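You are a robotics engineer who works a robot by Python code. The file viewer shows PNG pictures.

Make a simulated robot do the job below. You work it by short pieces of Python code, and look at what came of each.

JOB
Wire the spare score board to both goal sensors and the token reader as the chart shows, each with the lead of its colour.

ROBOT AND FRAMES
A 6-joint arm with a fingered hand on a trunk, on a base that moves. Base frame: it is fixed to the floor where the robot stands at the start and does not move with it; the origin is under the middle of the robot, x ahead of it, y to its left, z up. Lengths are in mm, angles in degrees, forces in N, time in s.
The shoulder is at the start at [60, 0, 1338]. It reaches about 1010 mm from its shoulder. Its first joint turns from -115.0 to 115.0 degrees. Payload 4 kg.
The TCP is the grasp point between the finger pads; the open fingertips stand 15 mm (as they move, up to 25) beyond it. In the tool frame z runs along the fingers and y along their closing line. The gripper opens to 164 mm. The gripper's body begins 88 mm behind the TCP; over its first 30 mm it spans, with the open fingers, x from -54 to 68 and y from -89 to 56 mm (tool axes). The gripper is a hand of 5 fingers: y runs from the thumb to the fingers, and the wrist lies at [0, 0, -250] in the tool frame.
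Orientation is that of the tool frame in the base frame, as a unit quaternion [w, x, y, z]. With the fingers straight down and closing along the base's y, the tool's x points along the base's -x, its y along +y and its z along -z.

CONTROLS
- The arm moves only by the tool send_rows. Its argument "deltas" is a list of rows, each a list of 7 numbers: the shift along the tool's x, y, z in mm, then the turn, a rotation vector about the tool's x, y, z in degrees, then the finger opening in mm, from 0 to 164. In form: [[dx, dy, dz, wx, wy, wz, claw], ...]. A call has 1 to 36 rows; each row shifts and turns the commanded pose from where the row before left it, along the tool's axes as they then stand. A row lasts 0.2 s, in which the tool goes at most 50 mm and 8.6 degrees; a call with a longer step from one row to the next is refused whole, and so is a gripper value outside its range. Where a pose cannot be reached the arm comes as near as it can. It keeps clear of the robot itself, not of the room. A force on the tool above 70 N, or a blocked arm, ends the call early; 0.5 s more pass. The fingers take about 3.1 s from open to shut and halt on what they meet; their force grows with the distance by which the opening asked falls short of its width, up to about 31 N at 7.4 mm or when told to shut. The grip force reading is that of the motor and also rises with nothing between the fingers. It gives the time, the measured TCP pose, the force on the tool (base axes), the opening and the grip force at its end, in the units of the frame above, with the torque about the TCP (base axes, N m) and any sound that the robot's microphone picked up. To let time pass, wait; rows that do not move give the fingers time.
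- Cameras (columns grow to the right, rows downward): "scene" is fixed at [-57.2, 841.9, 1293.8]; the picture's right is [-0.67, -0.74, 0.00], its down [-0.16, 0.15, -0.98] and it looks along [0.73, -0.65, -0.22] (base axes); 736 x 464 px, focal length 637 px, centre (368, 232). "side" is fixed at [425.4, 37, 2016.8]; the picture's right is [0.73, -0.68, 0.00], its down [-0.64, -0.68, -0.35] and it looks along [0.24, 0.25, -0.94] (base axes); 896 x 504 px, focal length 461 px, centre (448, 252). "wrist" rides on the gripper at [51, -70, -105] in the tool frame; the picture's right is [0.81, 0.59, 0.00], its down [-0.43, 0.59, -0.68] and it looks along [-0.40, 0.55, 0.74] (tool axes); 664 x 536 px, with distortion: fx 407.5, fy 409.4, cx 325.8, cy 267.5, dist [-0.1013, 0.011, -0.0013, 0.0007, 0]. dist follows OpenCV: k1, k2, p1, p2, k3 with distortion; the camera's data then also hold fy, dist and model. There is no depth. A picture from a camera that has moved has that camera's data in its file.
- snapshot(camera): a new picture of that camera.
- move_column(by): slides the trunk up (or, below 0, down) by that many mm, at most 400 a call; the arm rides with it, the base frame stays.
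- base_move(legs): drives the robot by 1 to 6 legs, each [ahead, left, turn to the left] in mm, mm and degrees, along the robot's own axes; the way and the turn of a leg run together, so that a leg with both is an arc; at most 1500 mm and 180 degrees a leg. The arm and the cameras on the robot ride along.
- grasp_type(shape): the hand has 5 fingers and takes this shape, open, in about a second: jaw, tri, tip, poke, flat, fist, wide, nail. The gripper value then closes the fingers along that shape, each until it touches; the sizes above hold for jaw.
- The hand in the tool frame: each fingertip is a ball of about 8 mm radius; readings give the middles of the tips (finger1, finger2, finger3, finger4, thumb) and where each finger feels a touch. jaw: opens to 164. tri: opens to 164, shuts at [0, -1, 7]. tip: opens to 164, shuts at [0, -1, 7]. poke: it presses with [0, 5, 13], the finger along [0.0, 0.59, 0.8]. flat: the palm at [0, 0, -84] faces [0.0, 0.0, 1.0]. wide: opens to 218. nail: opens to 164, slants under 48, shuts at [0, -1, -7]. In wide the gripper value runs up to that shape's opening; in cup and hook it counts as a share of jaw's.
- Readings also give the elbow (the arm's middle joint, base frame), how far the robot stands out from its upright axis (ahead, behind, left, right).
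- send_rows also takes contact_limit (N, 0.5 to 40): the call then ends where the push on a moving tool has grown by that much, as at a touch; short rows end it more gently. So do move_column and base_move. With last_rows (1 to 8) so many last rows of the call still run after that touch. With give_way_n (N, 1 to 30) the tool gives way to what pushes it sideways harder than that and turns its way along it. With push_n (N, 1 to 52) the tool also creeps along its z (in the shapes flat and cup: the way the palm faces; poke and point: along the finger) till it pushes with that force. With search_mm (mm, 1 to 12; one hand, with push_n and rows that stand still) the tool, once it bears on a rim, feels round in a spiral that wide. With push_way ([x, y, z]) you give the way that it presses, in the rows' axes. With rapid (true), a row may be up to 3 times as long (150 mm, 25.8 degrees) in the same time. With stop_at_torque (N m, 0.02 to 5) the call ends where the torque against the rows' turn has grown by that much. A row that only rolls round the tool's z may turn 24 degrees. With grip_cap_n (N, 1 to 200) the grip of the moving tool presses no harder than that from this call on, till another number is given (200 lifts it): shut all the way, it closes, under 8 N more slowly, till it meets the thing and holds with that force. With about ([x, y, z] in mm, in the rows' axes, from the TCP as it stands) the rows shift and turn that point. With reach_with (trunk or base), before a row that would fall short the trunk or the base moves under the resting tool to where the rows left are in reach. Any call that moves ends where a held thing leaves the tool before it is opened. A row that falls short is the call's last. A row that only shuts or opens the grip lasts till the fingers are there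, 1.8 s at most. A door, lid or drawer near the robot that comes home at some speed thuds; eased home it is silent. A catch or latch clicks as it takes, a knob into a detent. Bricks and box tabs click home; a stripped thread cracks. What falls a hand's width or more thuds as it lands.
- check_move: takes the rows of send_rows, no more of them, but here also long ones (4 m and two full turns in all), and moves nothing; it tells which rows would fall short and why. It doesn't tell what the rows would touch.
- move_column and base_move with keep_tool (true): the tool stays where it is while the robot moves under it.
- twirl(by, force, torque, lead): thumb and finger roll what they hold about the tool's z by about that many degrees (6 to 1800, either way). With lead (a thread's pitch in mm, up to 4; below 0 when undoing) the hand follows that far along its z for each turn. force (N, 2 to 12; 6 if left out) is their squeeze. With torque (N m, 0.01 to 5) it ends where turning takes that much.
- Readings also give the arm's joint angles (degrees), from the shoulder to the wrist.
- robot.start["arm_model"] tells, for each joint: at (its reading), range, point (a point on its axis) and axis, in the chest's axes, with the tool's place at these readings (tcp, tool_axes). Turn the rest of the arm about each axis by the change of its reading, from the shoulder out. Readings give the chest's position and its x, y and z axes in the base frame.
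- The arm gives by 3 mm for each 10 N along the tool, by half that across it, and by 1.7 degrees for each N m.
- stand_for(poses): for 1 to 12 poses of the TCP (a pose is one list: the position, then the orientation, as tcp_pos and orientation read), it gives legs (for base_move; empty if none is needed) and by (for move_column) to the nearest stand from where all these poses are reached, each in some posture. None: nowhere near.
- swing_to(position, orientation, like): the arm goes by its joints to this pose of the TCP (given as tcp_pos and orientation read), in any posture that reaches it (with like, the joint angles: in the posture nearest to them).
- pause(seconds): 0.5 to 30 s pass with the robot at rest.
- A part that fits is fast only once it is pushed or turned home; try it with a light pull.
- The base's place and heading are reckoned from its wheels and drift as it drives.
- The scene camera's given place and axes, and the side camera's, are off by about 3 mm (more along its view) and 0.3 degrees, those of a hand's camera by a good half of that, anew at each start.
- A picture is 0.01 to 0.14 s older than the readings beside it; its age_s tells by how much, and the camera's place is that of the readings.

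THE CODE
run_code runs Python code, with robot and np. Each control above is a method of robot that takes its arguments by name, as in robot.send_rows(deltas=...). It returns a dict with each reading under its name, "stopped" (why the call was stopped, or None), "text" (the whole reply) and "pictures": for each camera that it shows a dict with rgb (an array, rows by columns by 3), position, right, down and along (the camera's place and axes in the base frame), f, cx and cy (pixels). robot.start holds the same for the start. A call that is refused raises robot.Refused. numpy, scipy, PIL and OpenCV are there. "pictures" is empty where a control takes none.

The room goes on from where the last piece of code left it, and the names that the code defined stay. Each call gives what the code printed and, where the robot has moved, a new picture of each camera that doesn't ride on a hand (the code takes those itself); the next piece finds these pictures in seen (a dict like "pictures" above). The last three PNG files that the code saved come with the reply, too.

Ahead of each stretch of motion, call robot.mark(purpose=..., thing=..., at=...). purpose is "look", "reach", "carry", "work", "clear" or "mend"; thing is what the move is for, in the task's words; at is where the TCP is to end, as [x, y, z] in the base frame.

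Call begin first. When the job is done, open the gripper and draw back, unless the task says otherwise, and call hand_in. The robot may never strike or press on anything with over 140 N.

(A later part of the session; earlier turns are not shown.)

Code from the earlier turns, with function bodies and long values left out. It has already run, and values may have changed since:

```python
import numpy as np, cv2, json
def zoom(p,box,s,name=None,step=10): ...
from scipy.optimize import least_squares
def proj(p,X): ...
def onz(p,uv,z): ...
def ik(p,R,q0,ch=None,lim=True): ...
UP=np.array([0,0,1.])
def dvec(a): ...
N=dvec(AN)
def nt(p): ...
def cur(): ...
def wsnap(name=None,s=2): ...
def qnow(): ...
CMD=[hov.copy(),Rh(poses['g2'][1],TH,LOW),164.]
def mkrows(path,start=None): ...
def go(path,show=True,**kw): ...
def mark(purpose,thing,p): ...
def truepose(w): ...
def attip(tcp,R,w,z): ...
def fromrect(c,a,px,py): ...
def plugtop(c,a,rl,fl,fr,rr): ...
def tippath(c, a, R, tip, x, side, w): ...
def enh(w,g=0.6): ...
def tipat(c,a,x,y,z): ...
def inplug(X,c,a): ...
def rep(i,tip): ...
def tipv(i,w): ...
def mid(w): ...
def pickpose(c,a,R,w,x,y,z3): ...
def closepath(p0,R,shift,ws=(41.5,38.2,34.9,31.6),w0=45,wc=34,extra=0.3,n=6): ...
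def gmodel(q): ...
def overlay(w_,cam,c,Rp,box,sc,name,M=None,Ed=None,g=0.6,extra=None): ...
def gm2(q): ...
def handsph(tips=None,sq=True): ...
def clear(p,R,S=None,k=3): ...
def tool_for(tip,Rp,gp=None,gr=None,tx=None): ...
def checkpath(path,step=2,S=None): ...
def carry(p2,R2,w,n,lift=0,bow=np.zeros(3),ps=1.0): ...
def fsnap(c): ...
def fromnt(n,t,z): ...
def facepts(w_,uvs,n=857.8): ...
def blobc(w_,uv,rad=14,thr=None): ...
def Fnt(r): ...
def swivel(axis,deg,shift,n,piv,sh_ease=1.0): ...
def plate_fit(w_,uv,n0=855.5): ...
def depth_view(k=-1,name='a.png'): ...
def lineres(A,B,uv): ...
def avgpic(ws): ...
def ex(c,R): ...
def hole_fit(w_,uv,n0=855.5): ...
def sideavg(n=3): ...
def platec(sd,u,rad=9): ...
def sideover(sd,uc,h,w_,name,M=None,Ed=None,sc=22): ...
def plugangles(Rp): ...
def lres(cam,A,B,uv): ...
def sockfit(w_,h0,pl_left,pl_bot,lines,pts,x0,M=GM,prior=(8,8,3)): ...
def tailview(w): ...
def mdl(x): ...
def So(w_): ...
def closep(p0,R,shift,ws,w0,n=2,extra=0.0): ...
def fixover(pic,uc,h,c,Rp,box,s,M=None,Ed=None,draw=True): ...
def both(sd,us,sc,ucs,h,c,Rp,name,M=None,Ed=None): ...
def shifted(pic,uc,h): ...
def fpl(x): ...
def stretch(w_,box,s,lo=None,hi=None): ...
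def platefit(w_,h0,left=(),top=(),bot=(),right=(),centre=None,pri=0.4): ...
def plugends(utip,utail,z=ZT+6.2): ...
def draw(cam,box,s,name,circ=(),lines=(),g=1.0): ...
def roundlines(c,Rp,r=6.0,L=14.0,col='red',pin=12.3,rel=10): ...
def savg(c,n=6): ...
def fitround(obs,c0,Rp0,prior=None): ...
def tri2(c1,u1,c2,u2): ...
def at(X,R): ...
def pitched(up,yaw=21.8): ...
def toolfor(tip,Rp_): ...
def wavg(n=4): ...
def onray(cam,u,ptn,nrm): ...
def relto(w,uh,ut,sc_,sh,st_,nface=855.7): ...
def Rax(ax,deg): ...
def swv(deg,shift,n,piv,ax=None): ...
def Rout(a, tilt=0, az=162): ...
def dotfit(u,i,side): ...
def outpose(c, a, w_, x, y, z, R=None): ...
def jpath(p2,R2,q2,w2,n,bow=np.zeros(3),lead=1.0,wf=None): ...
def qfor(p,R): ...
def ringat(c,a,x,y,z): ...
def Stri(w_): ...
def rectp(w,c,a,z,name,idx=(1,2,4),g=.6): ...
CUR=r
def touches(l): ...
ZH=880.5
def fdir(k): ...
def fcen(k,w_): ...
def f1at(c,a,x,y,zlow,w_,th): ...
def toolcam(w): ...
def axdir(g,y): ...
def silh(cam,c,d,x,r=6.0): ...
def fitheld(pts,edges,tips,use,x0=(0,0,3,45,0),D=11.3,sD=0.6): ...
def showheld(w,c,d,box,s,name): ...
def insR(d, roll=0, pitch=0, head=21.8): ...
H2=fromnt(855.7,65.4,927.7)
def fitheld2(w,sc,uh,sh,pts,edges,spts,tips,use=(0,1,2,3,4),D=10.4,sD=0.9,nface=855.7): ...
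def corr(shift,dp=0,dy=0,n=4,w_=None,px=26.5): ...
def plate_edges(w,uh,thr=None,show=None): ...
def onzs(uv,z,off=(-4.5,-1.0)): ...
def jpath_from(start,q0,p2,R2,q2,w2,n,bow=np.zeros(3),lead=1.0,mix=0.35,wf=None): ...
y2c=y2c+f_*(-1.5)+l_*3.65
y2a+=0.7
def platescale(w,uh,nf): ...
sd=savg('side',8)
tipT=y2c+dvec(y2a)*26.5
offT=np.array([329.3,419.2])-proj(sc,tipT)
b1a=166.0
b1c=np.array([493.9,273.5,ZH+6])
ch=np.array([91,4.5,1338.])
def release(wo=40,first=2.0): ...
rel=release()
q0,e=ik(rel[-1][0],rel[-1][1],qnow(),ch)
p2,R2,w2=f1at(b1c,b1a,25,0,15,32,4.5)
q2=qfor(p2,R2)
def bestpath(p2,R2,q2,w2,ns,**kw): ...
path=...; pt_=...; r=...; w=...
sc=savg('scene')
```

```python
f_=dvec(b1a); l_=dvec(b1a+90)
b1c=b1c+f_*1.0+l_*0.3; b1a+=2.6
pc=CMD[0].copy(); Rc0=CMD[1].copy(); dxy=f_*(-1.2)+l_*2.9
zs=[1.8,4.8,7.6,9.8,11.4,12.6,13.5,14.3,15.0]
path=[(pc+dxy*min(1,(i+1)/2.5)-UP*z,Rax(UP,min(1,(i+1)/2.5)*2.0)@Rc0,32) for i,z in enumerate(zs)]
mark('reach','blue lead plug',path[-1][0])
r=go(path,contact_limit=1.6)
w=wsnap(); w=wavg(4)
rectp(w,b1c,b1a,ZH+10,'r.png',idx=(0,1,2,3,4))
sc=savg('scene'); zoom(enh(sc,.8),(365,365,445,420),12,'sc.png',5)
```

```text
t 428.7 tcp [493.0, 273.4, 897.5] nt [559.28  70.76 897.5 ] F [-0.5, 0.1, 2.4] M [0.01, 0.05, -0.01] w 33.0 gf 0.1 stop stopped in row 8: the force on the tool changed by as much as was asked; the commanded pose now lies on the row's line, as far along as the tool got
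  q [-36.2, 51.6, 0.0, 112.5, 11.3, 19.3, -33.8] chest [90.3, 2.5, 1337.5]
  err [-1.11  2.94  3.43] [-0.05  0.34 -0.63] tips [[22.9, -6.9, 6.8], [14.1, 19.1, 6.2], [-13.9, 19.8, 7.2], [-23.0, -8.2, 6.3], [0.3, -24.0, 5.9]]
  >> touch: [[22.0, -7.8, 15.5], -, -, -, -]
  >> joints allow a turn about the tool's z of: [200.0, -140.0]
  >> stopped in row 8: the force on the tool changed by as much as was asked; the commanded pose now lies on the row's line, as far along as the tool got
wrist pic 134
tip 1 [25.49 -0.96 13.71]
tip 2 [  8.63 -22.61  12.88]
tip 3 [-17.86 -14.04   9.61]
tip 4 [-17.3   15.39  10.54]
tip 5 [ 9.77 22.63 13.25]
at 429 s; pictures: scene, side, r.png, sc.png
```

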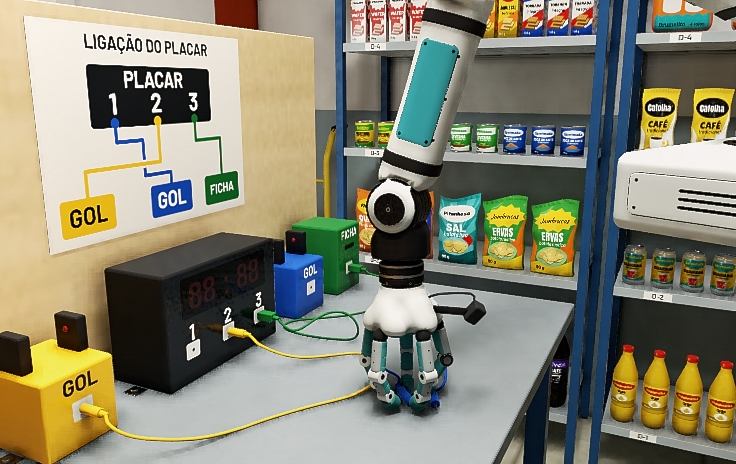

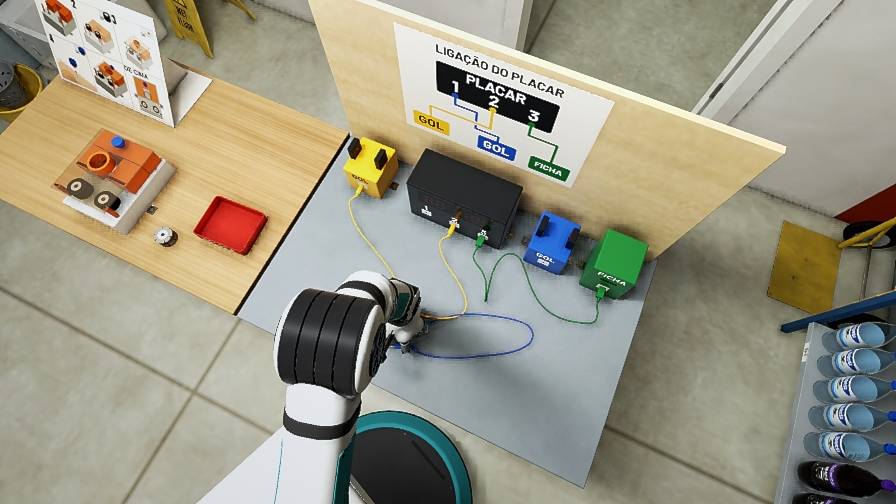

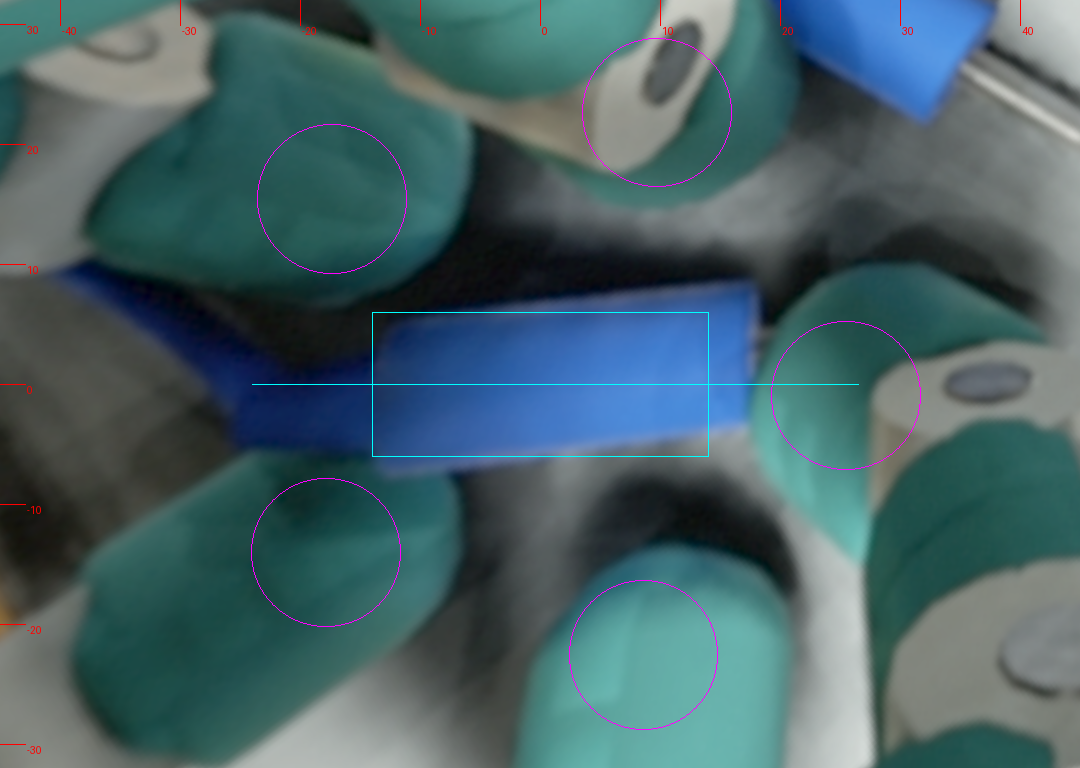

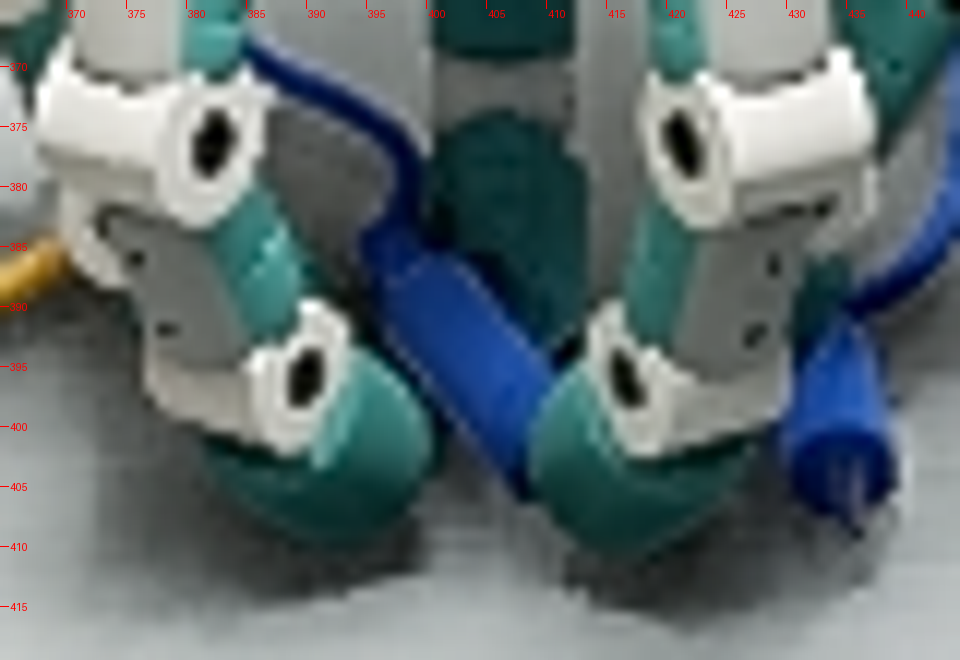

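```python
def scoop(a,thing,yaw=0,dl=0,df=0.6):
    p0=CMD[0].copy(); R0=CMD[1].copy(); X0=p0+R0@fcen(0,32); f_=dvec(a); l_=dvec(a+90); path=[]
    for w_,s,dz in [(29,0.6,0.2),(25.5,1,0.3),(22,1,0.3),(18,1,0.6),(8,1,1.1),(8,1,1.8)]:
        R=Rax(UP,yaw*s)@R0
        path.append((X0-R@fcen(0,32)+l_*dl*s+f_*df*s+UP*dz,R,w_))
    mark('reach',thing,path[-1][0])
    r=go(path,grip_cap_n=8); tc=touches(r)
    ok=all(tc[i] is not None for i in(0,2,3)) and r['finger_force']>3 and all(tc[i][2]<r['fingertips'][i][2]+0.5 for i in(2,3))
    print('ok',ok)
    if ok:
        p0=CMD[0].copy(); R0=CMD[1].copy()
        path=[(p0+UP*z,R0,4) for z in (1.5,4,7,10,12,13,13)]
        mark('carry',thing,path[-1][0])
        r=go(path,grip_cap_n=19)
    return r
r=scoop(b1a,'blue lead plug')
w=wsnap(); w=wavg(4); zoom(enh(w,.55),(250,140,400,330),5,'w.png')
sc=savg('scene'); zoom(enh(sc,.8),(365,350,445,420),11,'sc.png',5)
```

```text
t 449.2 tcp [491.2, 273.3, 899.0] nt [557.57  71.34 899.  ] F [0.1, -0.6, 0.8] M [-0.02, 0.03, 0.0] w 28.6 gf 8.4 stop None
  q [-36.3, 51.4, 0.0, 112.7, 11.3, 19.3, -33.7] chest [90.5, 2.6, 1337.4]
  err [-1.21 -0.22 -0.3 ] [0. 0. 0.] tips [[13.9, -3.9, 2.8], [6.2, 10.1, 0.8], [-8.3, 14.5, 3.8], [-15.9, -6.8, 2.9], [-0.4, -15.7, 3.0]]
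  >> touch: [[9.3, -3.0, 6.7], [3.0, 5.0, 3.9], [-9.2, 7.5, 0.9], [-11.9, -2.6, 1.6], -]
  >> joints allow a turn about the tool's z of: [200.0, -140.0]
ok True
t 451.1 tcp [490.6, 273.1, 911.6] nt [556.94  71.38 911.6 ] F [0.9, 0.6, 0.0] M [0.01, -0.01, -0.04] w 27.6 gf 19.2 stop None
  q [-36.4, 49.3, 0.0, 113.8, 10.7, 20.2, -33.1] chest [90.6, 2.7, 1337.4]
  err [-1.81 -0.42 -0.7 ] [0. 0. 0.] tips [[10.4, -5.0, 1.8], [5.0, 7.4, -0.9], [-5.8, 10.9, 1.8], [-14.7, -7.1, 2.6], [-0.1, -11.7, 0.7]]
  >> touch: [[6.0, -2.1, 3.6], [3.4, 3.5, 1.1], [-5.2, 6.6, 0.1], [-9.8, -4.7, 1.1], [-0.8, -6.7, 2.9]]
  >> joints allow a turn about the tool's z of: [200.0, -140.0]
wrist pic 135
at 451 s; pictures: scene, side, w.png, sc.png
```

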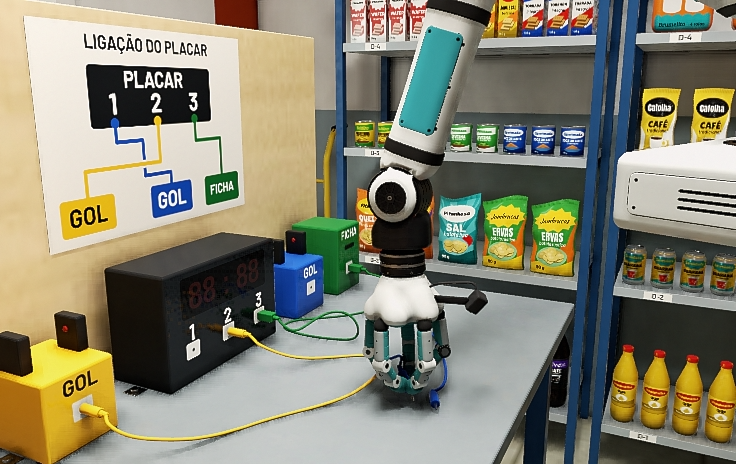

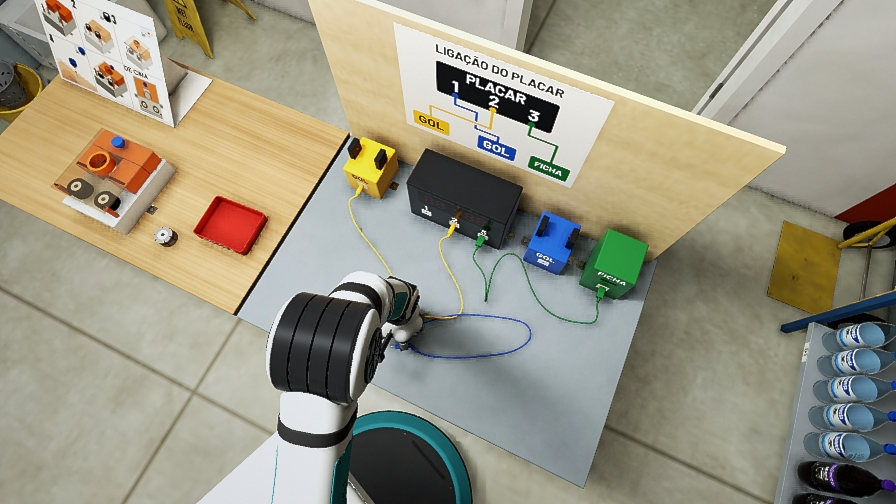

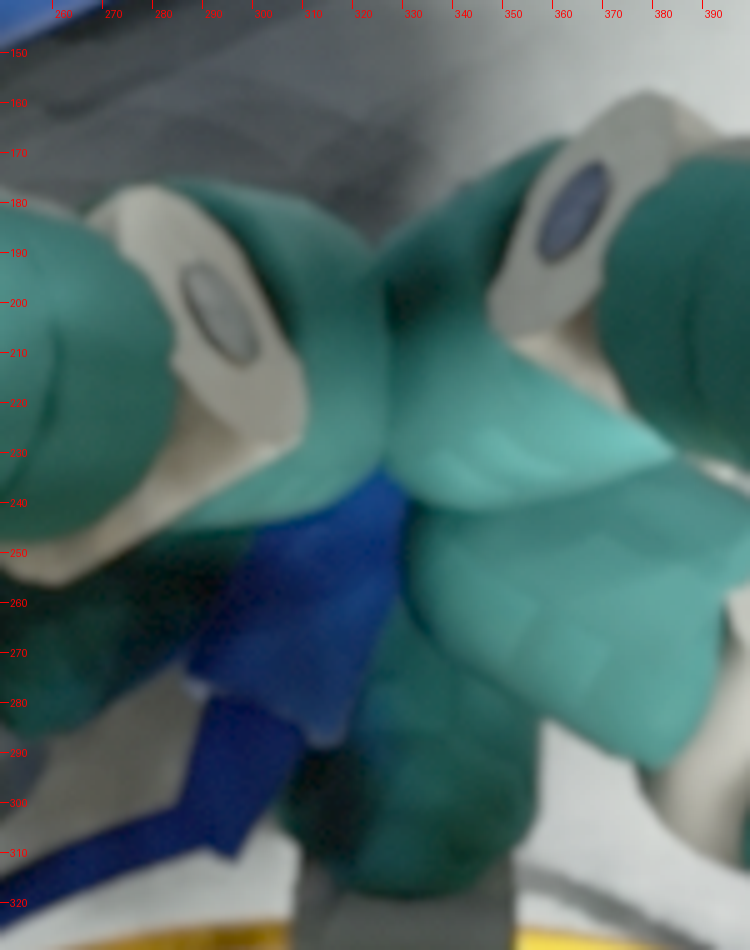

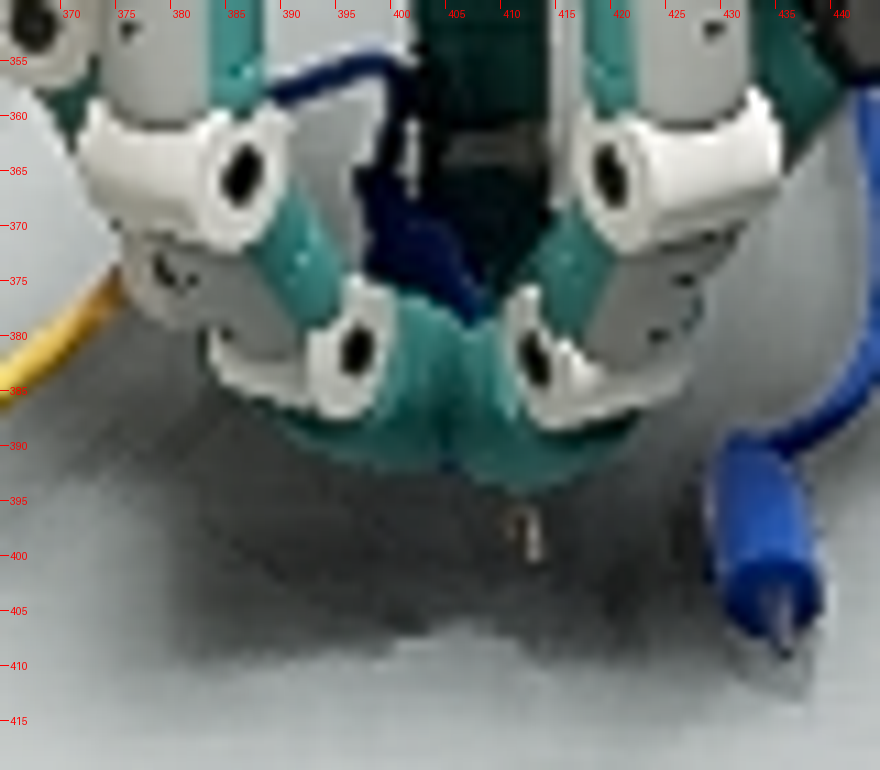

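```python
TC=toolcam(w); pt_,Rt_=truepose(w)
hc,hd=fitheld([(-14,(302.5,282.5),1),(-24,(291.5,307),1.5),(24.8,(343,180),1.5)],[(287,273),(300,249),(319,284),(329,262)],CUR['fingertips'],[0,1,2,3,4],x0=(0,0,3,45,0),D=10.4,sD=1.0)
showheld(w,hc,hd,(250,140,400,330),5,'w.png')
print([proj(sc,pt_+Rt_@(hc+hd*x))+offT for x in(-24,-14,14,26.5)])
H1=fromnt(855.7,146.5,928.3); print(proj(sc,H1)+[-4.5,-1.3]); zoom(enh(sc,.9),(175,330,215,370),16,'sc.png',5)
ch=np.array(CUR['chest position'])
R=insR(hd,0); p=H1-R@(hc+hd*14)
S=[(('tip%d'%i),np.array(t),8) for i,t in enumerate(CUR['fingertips'])]+[s_ for s_ in So(12) if not s_[0].startswith('tip')]
print(nt(p),clear(p,R,S,8))
```

```text
c [-4.67  1.27  3.77] gamma,yaw [63.56 -9.24] sd [0.45 0.44 0.54 3.04 1.26] res [-0.6  0.3 -0.   0.3  1.7 -0.2 -0.9  3.9 -1.2 -0.6 -1.4  1.6 -2.4  1.8  1.3]
tips along plug [13.7, 3.0, -5.9, -4.9, 7.8] pin tip [ 16.29 -10.01  15.41]
[array([393.65, 371.12]), array([398.2 , 375.91]), array([411.32, 389.68]), array([417.35, 396.01])]
[192.78 349.07]
[844.28 145.41 933.75] [(-11.0, 'mj0', 'score'), (-8.0, 'dj0', 'score'), (-5.4, 'tip0', 'score'), (-3.8, 'dj4', 'score'), (-2.2, 'mj4', 'score'), (-0.1, 'base0', 'score'), (0.5, 'tip4', 'score'), (4.7, 'cam', 'score')]
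at 451 s; pictures: w.png, sc.png
```

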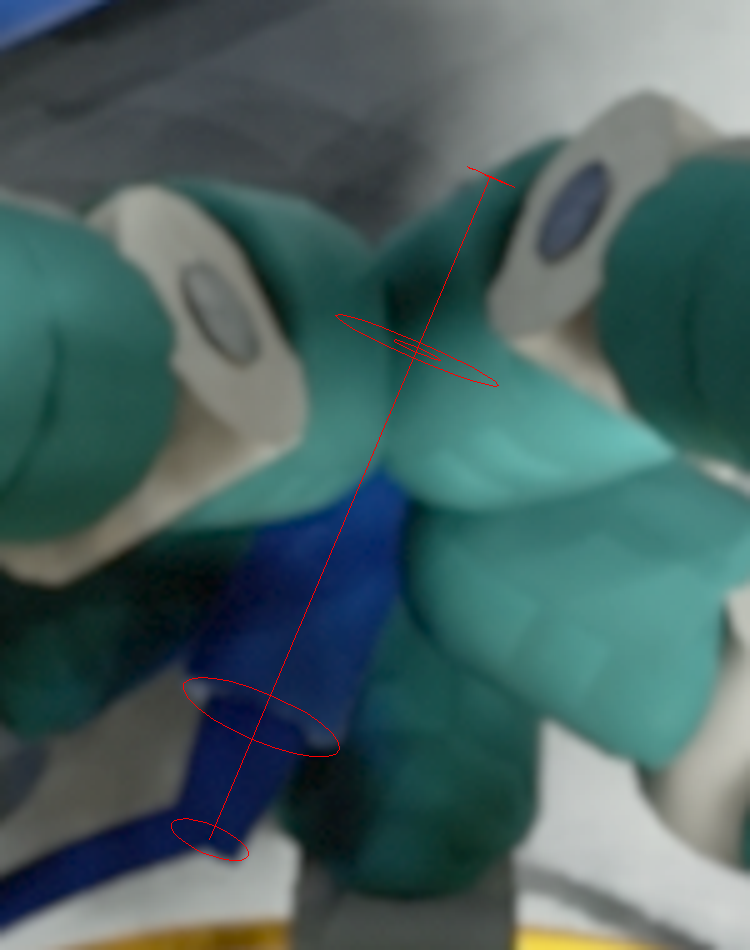

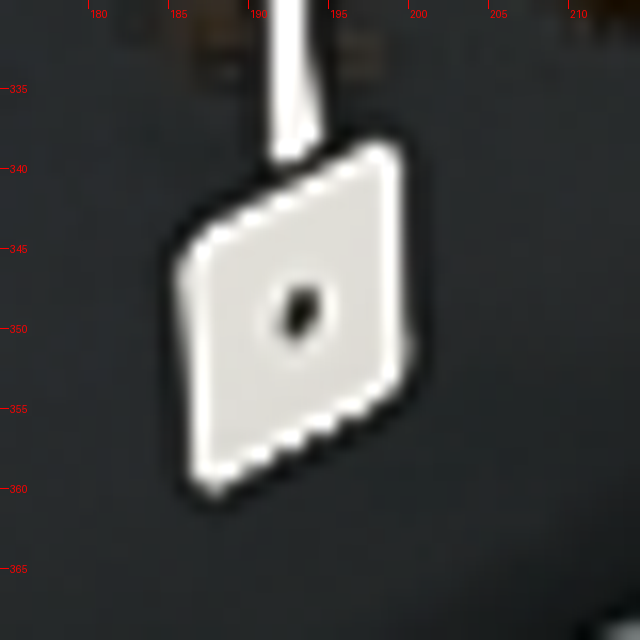

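```python
def fitheld3(w,sc,pts,edges,spts,tips,use,off0,D=10.4,sD=1.0,x0=(-2,0,3,45,0)):
    TC=toolcam(w); pt_,Rt_=truepose(w)
    def res(x):
        c=x[:3]; d=axdir(x[3],x[4]); o=list((x[5:7]-off0)/1.2)
        for px,uv,sg in pts: o+=list((proj(TC,c+d*px)-np.array(uv))/sg)
        A=silh(TC,c,d,-14); B=silh(TC,c,d,10)
        for uv in edges:
            ds=[]
            for a_,b_ in zip(A,B):
                t_=(b_-a_)/np.linalg.norm(b_-a_); e=np.array(uv)-a_; ds.append(t_[0]*e[1]-t_[1]*e[0])
            o.append(min(ds,key=abs)/0.8)
        for px,uv,sg in spts: o+=list((proj(sc,pt_+Rt_@(c+d*px))+x[5:7]-np.array(uv))/sg)
        for i in use:
            e=np.array(tips[i])-c; o.append((np.linalg.norm(e-d*(e@d))-D)/sD)
        return np.array(o)
    s=least_squares(res,np.r_[x0,off0]); c=s.x[:3]; d=axdir(*s.x[3:5])
    print('c',c,'gamma,yaw',s.x[3:5],'off',s.x[5:],'\nres',s.fun.round(1))
    print('tips along plug',[round(float((np.array(t)-c)@d),1) for t in tips],'pin',c+d*26.5)
    return c,d
hc,hd=fitheld3(w,sc,[(-14,(302.5,282.5),1),(-24,(291.5,307),1.5),(24.8,(342,180.5),2.5)],[(287,273),(319,284),(329,262)],[(26.3,(412.8,400.5),.7),(-24,(398.8,366),1.0)],CUR['fingertips'],[0,1,2,3,4],offT)
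showheld(w,hc,hd,(250,140,400,330),5,'w.png')
R=insR(hd,0); p=H1-R@(hc+hd*14); print(nt(p),clear(p,R,S,8))
```

```text
c [-3.04 -0.61  2.61] gamma,yaw [40.46 -1.17] off [-5.   -0.43] 
res [-0.8  0.  -0.4 -1.2 -0.5  1.5  0.6 -0.1  1.1 -1.5 -0.1  0.7  0.1 -0.4 -0.1  0.9  1.5  0.4  1.7  0.9]
tips along plug [8.6, 0.5, -4.8, -5.7, 2.8] pin [13.15 -6.44 22.76]
[841.44 144.89 932.01] [(-5.2, 'dj0', 'score'), (-0.3, 'tip0', 'score'), (1.6, 'mj0', 'score'), (5.5, 'tip4', 'score'), (7.8, 'tip1', 'score'), (8.1, 'dj4', 'score'), (9.3, 'dj1', 'score'), (13.1, 'tip2', 'score')]
at 451 s; pictures: w.png
```

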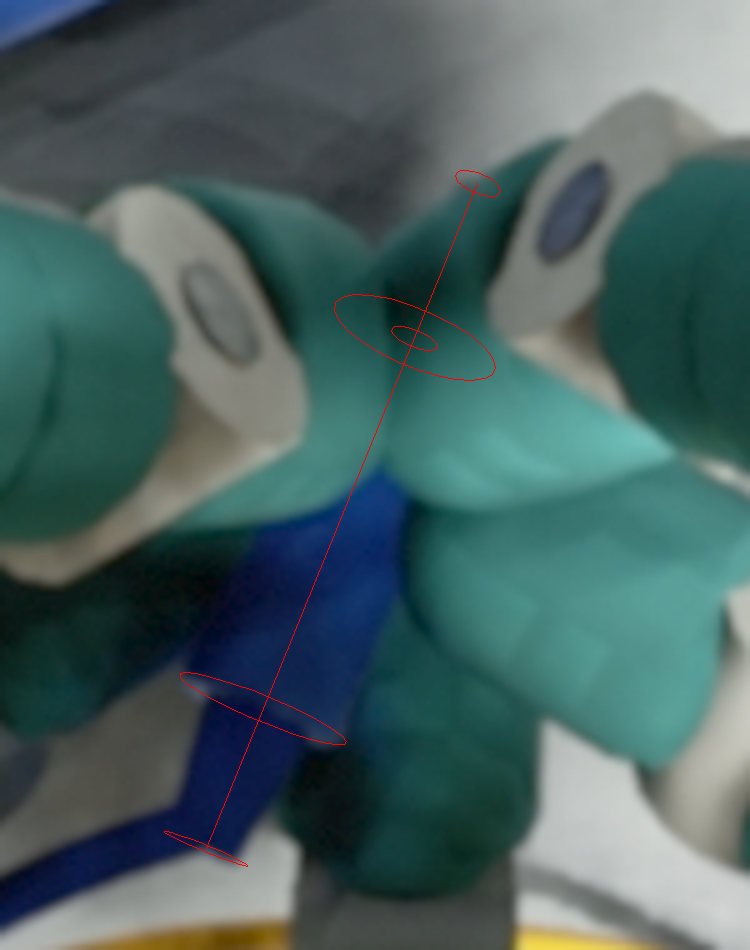

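```python
CMD[0]=(pt_+cur()[0])/2
hd=axdir(38,-1.2)
R2=insR(hd,0); p2=H1-N*14-R2@(hc+hd*26.5)
q2,e=ik(p2,R2,np.array([-45,68,92,35,-35,95.]),ch); print(q2,e)
path=bestpath(p2,R2,q2,0.5,(24,25,23,26,27),bow=UP*30,lead=0.85)
checkpath(path,3,S)
mark('carry','blue lead plug to socket 1',p2)
r=go(path,grip_cap_n=22)
w=wsnap(); w=wavg(4); zoom(enh(w,.55),(250,110,400,330),5,'w.png')
sc=savg('scene'); zoom(enh(sc,.8),(175,320,255,375),13,'sc.png',5)
TC=toolcam(w); pt_,Rt_=truepose(w)
print('pred wrist tip',proj(TC,hc+hd*26.5),'hole',proj(w,H1),'scene rear',proj(sc,pt_+Rt_@(hc-hd*14))+[-4.5,-1.3])
```

```text
[-44.32  65.33  93.74  33.28 -33.35  95.53] 3.351946081421796e-13
n 24 mix 0.45
max step 14.2 8.1
0 [562.  73. 918.] [-36.  49. 114.  11.  19. -30.] 0.0 [(27.5, 'tip3', 'table'), (28.8, 'tip2', 'table')]
3 [587.  80. 933.] [-37.  46. 115.  13.  14. -18.] 0.0 [(41.8, 'tip3', 'table'), (43.9, 'tip0', 'table')]
6 [620.  89. 943.] [-37.  46. 115.  15.   7.  -1.] 0.0 [(50.9, 'tip3', 'table'), (53.1, 'tip4', 'table')]
9 [659. 100. 950.] [-38.  47. 114.  28.  -1.   9.] 0.0 [(54.8, 'tip3', 'table'), (58.3, 'tip4', 'table')]
12 [700. 112. 952.] [-40.  49. 111.  24.  -9.  37.] 0.0 [(54.3, 'tip3', 'table'), (57.5, 'dj3', 'table')]
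15 [739. 123. 950.] [-41.  53. 107.  27. -18.  58.] 0.0 [(50.8, 'dj3', 'table'), (50.8, 'tip3', 'table')]
18 [775. 133. 945.] [-43.  58. 102.  30. -25.  75.] 0.0 [(43.3, 'dj3', 'table'), (45.6, 'tip3', 'table')]
21 [802. 141. 938.] [-44.  63.  97.  32. -31.  89.] 0.0 [(33.9, 'dj0', 'score'), (35.8, 'dj3', 'table')]
23 [815. 145. 932.] [-44.  65.  94.  33. -33.  96.] 0.0 [(22.7, 'dj0', 'score'), (26.7, 'tip0', 'score')]
every row is in reach
fingertips at the last pose, as now bent (base frame): [[710.0, 441.0, 942.0], [707.0, 430.0, 936.0], [702.0, 427.0, 925.0], [694.0, 446.0, 924.0], [701.0, 449.0, 937.0]]
t 456.4 tcp [702.3, 437.4, 933.1] nt [814.51 145.31 933.1 ] F [0.4, -0.5, 0.2] M [0.0, -0.01, 0.01] w 27.6 gf 22.1 stop None
  q [-44.3, 64.8, 0.0, 94.4, 32.8, -33.7, 95.7] chest [91.7, 4.7, 1337.6]
  err [-0.4   0.29  1.11] [-0.11 -0.27  0.47] tips [[10.1, -2.8, 0.5], [5.0, 7.4, -0.9], [-5.8, 10.9, 1.8], [-13.0, -7.2, 2.1], [0.2, -11.4, -0.2]]
  >> touch: [[6.9, -0.8, 4.8], [3.2, 4.9, 1.4], [-5.0, 6.9, -0.9], [-8.9, -2.7, 0.5], [0.1, -5.3, 2.7]]
  >> joints allow a turn about the tool's z of: [70.0, -260.0]
wrist pic 136
pred wrist tip [343.5 176.9] hole [357.93 142.14] scene rear [223.97 356.38]
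at 456 s; pictures: scene, side, w.png, sc.png
```

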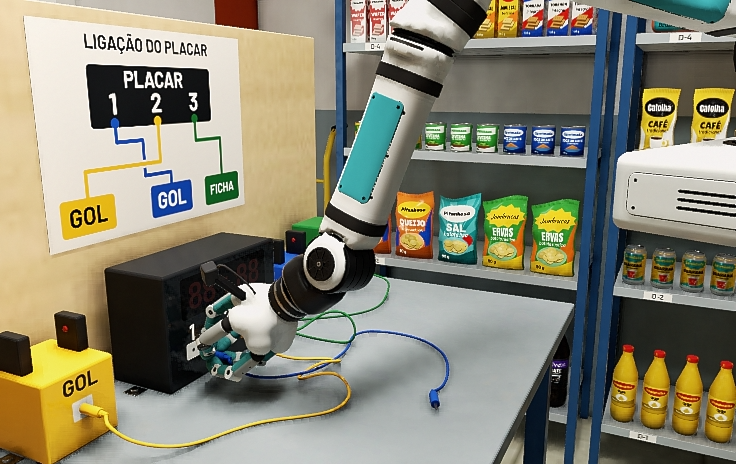

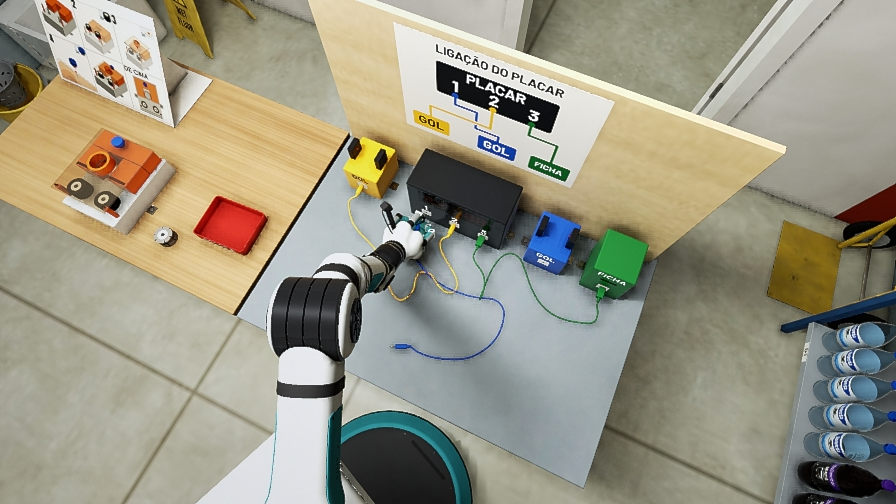

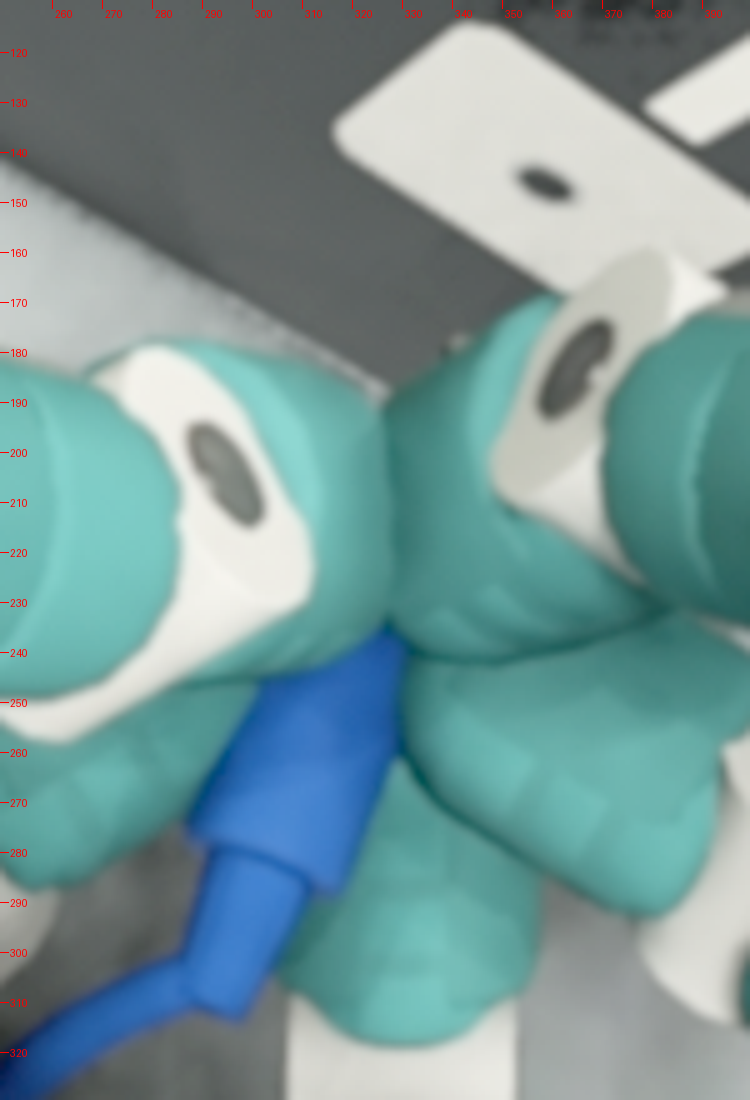

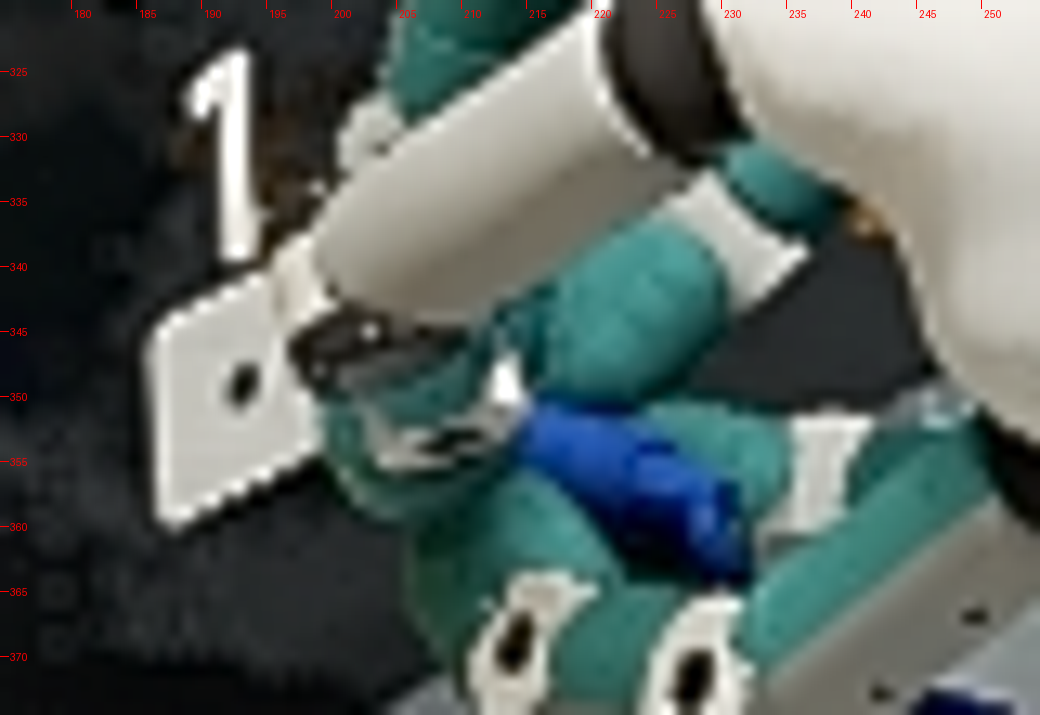

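```python
print(platescale(w,(358.7,146.2),855.7))
for nf in (854,855,856,857):
    print(nf); _=fitheld2(w,sc,(358.7,146.2),(193.1,349.0),[(-14,(302.5,282.3),1),(-24,(292,308.5),1.5),(24.8,(341.8,180.8),1.3)],[(287.3,274),(318.5,284),(328.5,262)],[(-14,(223.8,356.6),.6),(-24,(229.3,358.3),.9)],CUR['fingertips'],nface=nf,D=10.6)
```

```text
(array([855.7 , 144.88, 926.34]), 'left', 14.2, 'bottom', 11.95, 'top', 12.6, 'right', 14.2)
854
c [-3.06 -0.85  2.23] gamma,yaw [40.   -1.87] sd [0.27 0.31 0.44 1.7  0.94] 
res [-0.4 -0.3 -0.6  1.1  0.2 -0.5  1.7 -2.5 -0.6 -1.   0.5 -0.2  0.1  0.9  1.5  0.6  0.3  0.5]
tips along plug [7.0, 0.6, -4.7, -4.6, 2.5]
hole [854.   145.91 929.01] offs [-5.36 -0.97] tip-hole [-13.54   1.18   0.11] pitch 2.1 yaw 1.0
855
c [-3.21 -0.68  2.47] gamma,yaw [41.5 -2.4] sd [0.27 0.31 0.44 1.79 0.96] 
res [-0.5 -0.2 -0.7  1.1  0.4 -0.9  1.6 -2.3 -0.5 -0.5 -0.1  0.1 -0.1  1.   1.5  0.2  0.2  0.7]
tips along plug [7.3, 0.6, -4.9, -4.7, 2.7]
hole [855.   145.3  927.44] offs [-5.16 -1.72] tip-hole [-14.51   1.9    2.06] pitch 3.6 yaw 1.5
856
c [-3.37 -0.51  2.71] gamma,yaw [43.27 -3.03] sd [0.27 0.31 0.44 1.89 1.  ] 
res [-0.6 -0.1 -0.7  1.1  0.6 -1.3  1.6 -2.1 -0.4 -0.  -0.7  0.5 -0.3  1.1  1.6 -0.1  0.1  0.9]
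tips along plug [7.5, 0.6, -5.2, -4.8, 3.0]
hole [856.   144.7  925.87] offs [-4.96 -2.47] tip-hole [-15.53   2.67   4.14] pitch 5.3 yaw 2.1
857
c [-3.54 -0.33  2.92] gamma,yaw [45.48 -3.84] sd [0.27 0.31 0.44 2.03 1.04] 
res [-0.8  0.1 -0.8  1.   0.8 -1.7  1.5 -1.9 -0.2  0.5 -1.1  0.9 -0.3  1.1  1.7 -0.5  0.1  1.1]
tips along plug [8.0, 0.7, -5.4, -4.8, 3.4]
hole [857.   144.1  924.31] offs [-4.77 -3.21] tip-hole [-16.63   3.51   6.42] pitch 7.6 yaw 2.8
at 456 s; pictures: none, as the robot has not moved
```

```python
hc=np.array([-3.15,-0.75,2.4]); hd=axdir(40.7,-2.1)
path=corr((11.3,-1.7,-1.4),-1.0,-1.2,5)
mark('carry','blue lead plug to socket 1',path[-1][0])
r=go(path,contact_limit=4)
w=wsnap(); w=wavg(4); zoom(enh(w,.55),(280,130,400,320),6,'w.png')
sc=savg('scene'); zoom(enh(sc,.7),(175,320,255,375),13,'sc.png',5)
TC=toolcam(w); pt_,Rt_=truepose(w)
print('pred wrist tip',proj(TC,hc+hd*26.5),'scene rear',proj(sc,pt_+Rt_@(hc-hd*14))+[-5.1,-1.7])
```

```text
t 457.8 tcp [714.5, 440.9, 933.3] nt [827.14 144.03 933.3 ] F [-0.3, 0.2, 0.2] M [-0.01, 0.0, 0.0] w 27.7 gf 22.3 stop None
  q [-44.1, 65.5, 0.0, 91.7, 36.6, -31.5, 92.7] chest [91.8, 4.7, 1337.6]
  err [0.88 0.65 2.25] [-0.09 -0.3   0.15] tips [[10.1, -2.8, 0.5], [5.1, 7.8, -1.2], [-5.8, 10.9, 1.8], [-13.0, -7.2, 2.1], [0.2, -11.4, -0.2]]
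  >> touch: [[6.7, -1.5, 5.2], [3.1, 4.0, 2.0], [-5.2, 6.4, 0.3], [-9.4, -3.0, 0.6], [-0.8, -5.6, 1.7]]
  >> joints allow a turn about the tool's z of: [80.0, -260.0]
wrist pic 137
pred wrist tip [343.85 175.69] scene rear [217.5 354.8]
at 458 s; pictures: scene, side, w.png, sc.png
```

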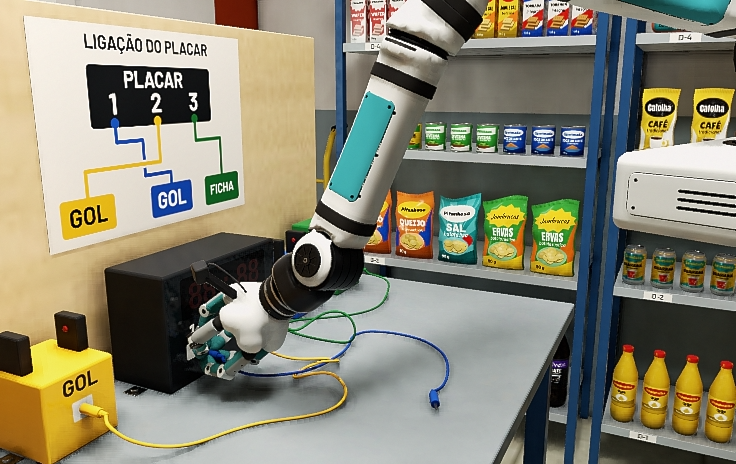

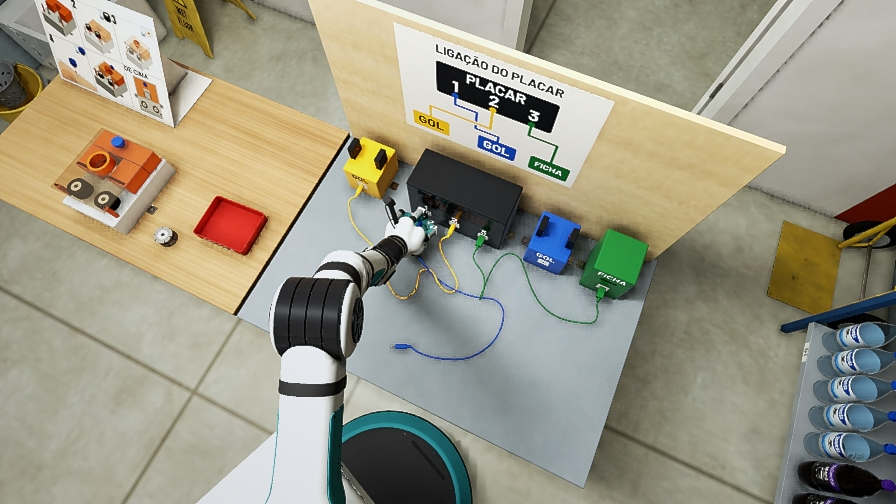

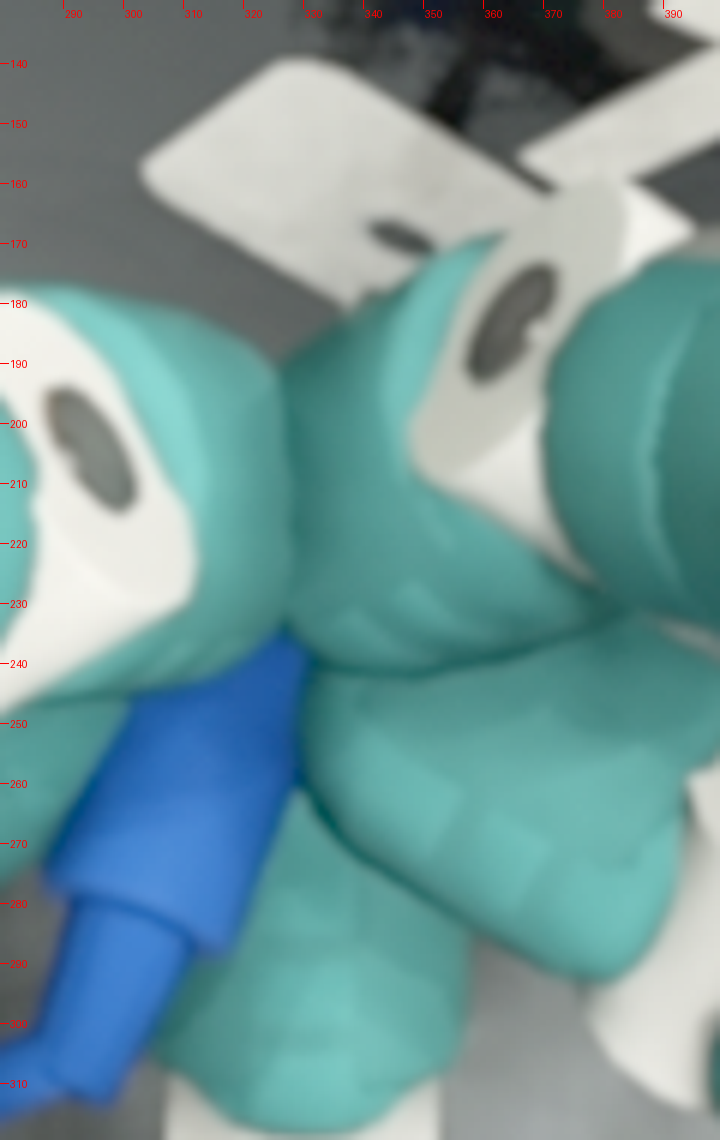

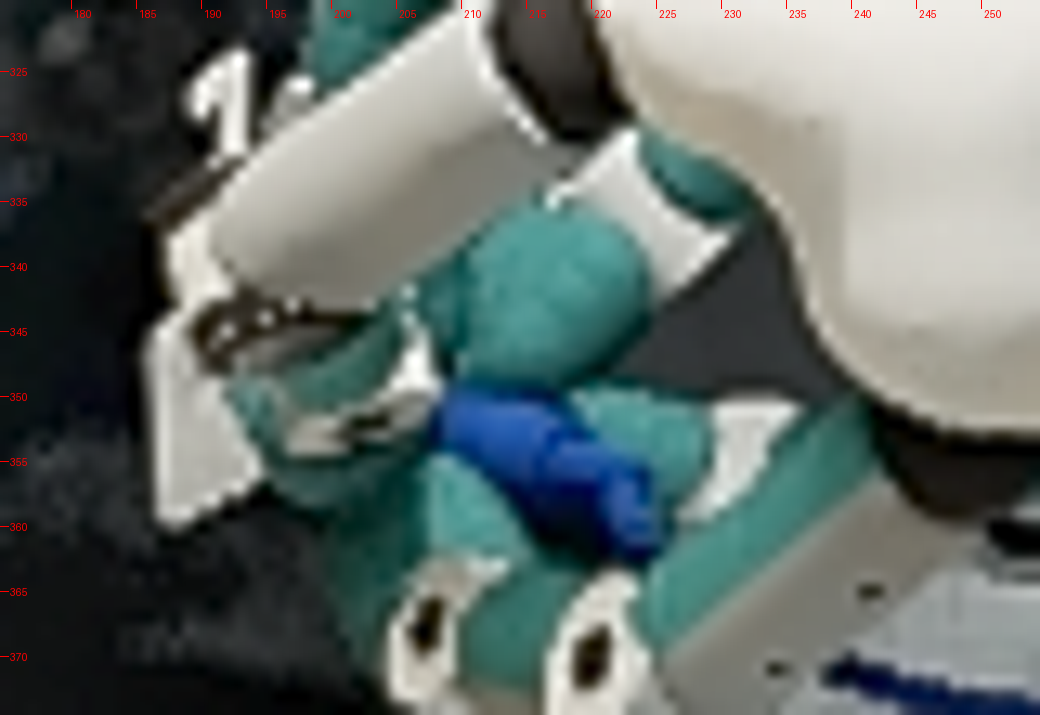

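```python
print(platescale(w,(346.4,168.9),855.7))
for nf in (854,855,856,857):
    print(nf); _=fitheld2(w,sc,(346.4,168.9),(193.1,349.0),[(-14,(302.5,282.3),1),(-24,(292,308.5),1.5),(24.8,(342,181.6),1.2)],[(287.3,274),(318.5,284),(328.5,262)],[(-14,(217.2,355.0),.6),(-24,(222.7,356.8),.9)],CUR['fingertips'],nface=nf,D=10.6)
```

```text
(array([855.7 , 144.56, 925.93]), 'left', 14.3, 'bottom', 11.9, 'top', 12.8, 'right', 10.8)
854
c [-3.03 -0.82  2.21] gamma,yaw [38.85 -1.09] sd [0.26 0.3  0.44 1.57 0.87] 
res [-0.4 -0.5 -0.7  0.9  0.2 -0.5  1.8 -2.5 -0.7 -0.2  0.5  0.  -0.2  1.   1.9  0.7  0.3  0.5]
tips along plug [6.8, 0.3, -4.4, -4.6, 2.3]
hole [854.   145.8  929.16] offs [-5.4  -0.85] tip-hole [-2.66 -0.57 -1.03] pitch 0.1 yaw -1.2
855
c [-3.23 -0.59  2.51] gamma,yaw [40.58 -1.7 ] sd [0.26 0.3  0.44 1.66 0.9 ] 
res [-0.5 -0.3 -0.8  1.   0.5 -1.   1.7 -2.2 -0.6  0.2 -0.3  0.4 -0.5  1.2  2.   0.2  0.2  0.9]
tips along plug [7.1, 0.3, -4.7, -4.7, 2.5]
hole [855.   145.07 927.26] offs [-5.28 -1.78] tip-hole [-3.6   0.29  1.28] pitch 1.9 yaw -0.6
856
c [-3.45 -0.37  2.79] gamma,yaw [42.69 -2.46] sd [0.27 0.3  0.43 1.78 0.94] 
res [-0.7 -0.1 -0.9  1.   0.7 -1.5  1.7 -2.  -0.4  0.7 -1.   0.7 -0.7  1.3  2.1 -0.2  0.1  1.2]
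tips along plug [7.5, 0.4, -5.0, -4.8, 2.9]
hole [856.   144.34 925.37] offs [-5.15 -2.71] tip-hole [-4.6   1.21  3.76] pitch 4.0 yaw 0.1
857
c [-3.68 -0.14  3.05] gamma,yaw [45.49 -3.5 ] sd [0.27 0.3  0.44 1.96 0.99] 
res [-0.9  0.2 -1.   1.   1.  -2.   1.6 -1.7 -0.3  1.1 -1.5  1.1 -0.8  1.3  2.2 -0.7  0.1  1.4]
tips along plug [8.0, 0.6, -5.3, -4.8, 3.4]
hole [857.   143.6  923.47] offs [-5.03 -3.63] tip-hole [-5.72  2.26  6.56] pitch 6.8 yaw 1.1
at 458 s; pictures: none, as the robot has not moved
```

```python
hc=np.array([-3.15,-0.7,2.4]); hd=axdir(40,-1.5)
path=corr((1.0,0,-0.3),-0.3,0.7,1)
pe,Re,_=path[-1]
path+=[(pe+N*k,Re,0.5) for k in np.arange(1.2,14,1.2)]
mark('work','blue lead plug into socket 1',path[-1][0])
n0=nt(cur()[0])[0]
r=go(path,contact_limit=6); Fnt(r); print('advance',nt(cur()[0])[0]-n0)
w=wsnap(); w=wavg(4); zoom(enh(w,.55),(280,130,400,320),6,'w.png')
sc=savg('scene'); zoom(enh(sc,.7),(175,320,255,375),13,'sc.png',5)
```

```text
t 459.8 tcp [717.9, 442.6, 933.5] nt [830.93 144.34 933.5 ] F [-1.4, -0.5, 1.5] M [0.01, -0.06, 0.02] w 27.3 gf 22.2 stop stopped in row 7: the force on the tool changed by as much as was asked; the commanded pose now lies on the row's line, as far along as the tool got
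  q [-43.7, 65.7, 0.0, 91.0, 36.0, -30.8, 92.5] chest [91.4, 4.5, 1337.6]
  err [-9.06 -2.63  2.61] [ 0.07 -0.69 -0.04] tips [[10.1, -2.8, 0.5], [5.1, 7.8, -1.2], [-7.2, 11.2, 1.5], [-13.0, -7.2, 2.1], [0.5, -11.1, 1.0]]
  >> touch: [[5.9, -1.2, 5.1], [2.6, 3.6, 2.2], [-5.2, 7.2, 0.2], [-10.6, -3.0, 1.0], [-1.5, -5.9, 2.0]]
  >> joints allow a turn about the tool's z of: [80.0, -260.0]
  >> stopped in row 7: the force on the tool changed by as much as was asked; the commanded pose now lies on the row's line, as far along as the tool got
F nt [-1.49  0.06  1.5 ] M nt [-0.01 -0.06  0.02]
advance 3.78817713183048
wrist pic 138
at 460 s; pictures: scene, side, w.png, sc.png
```

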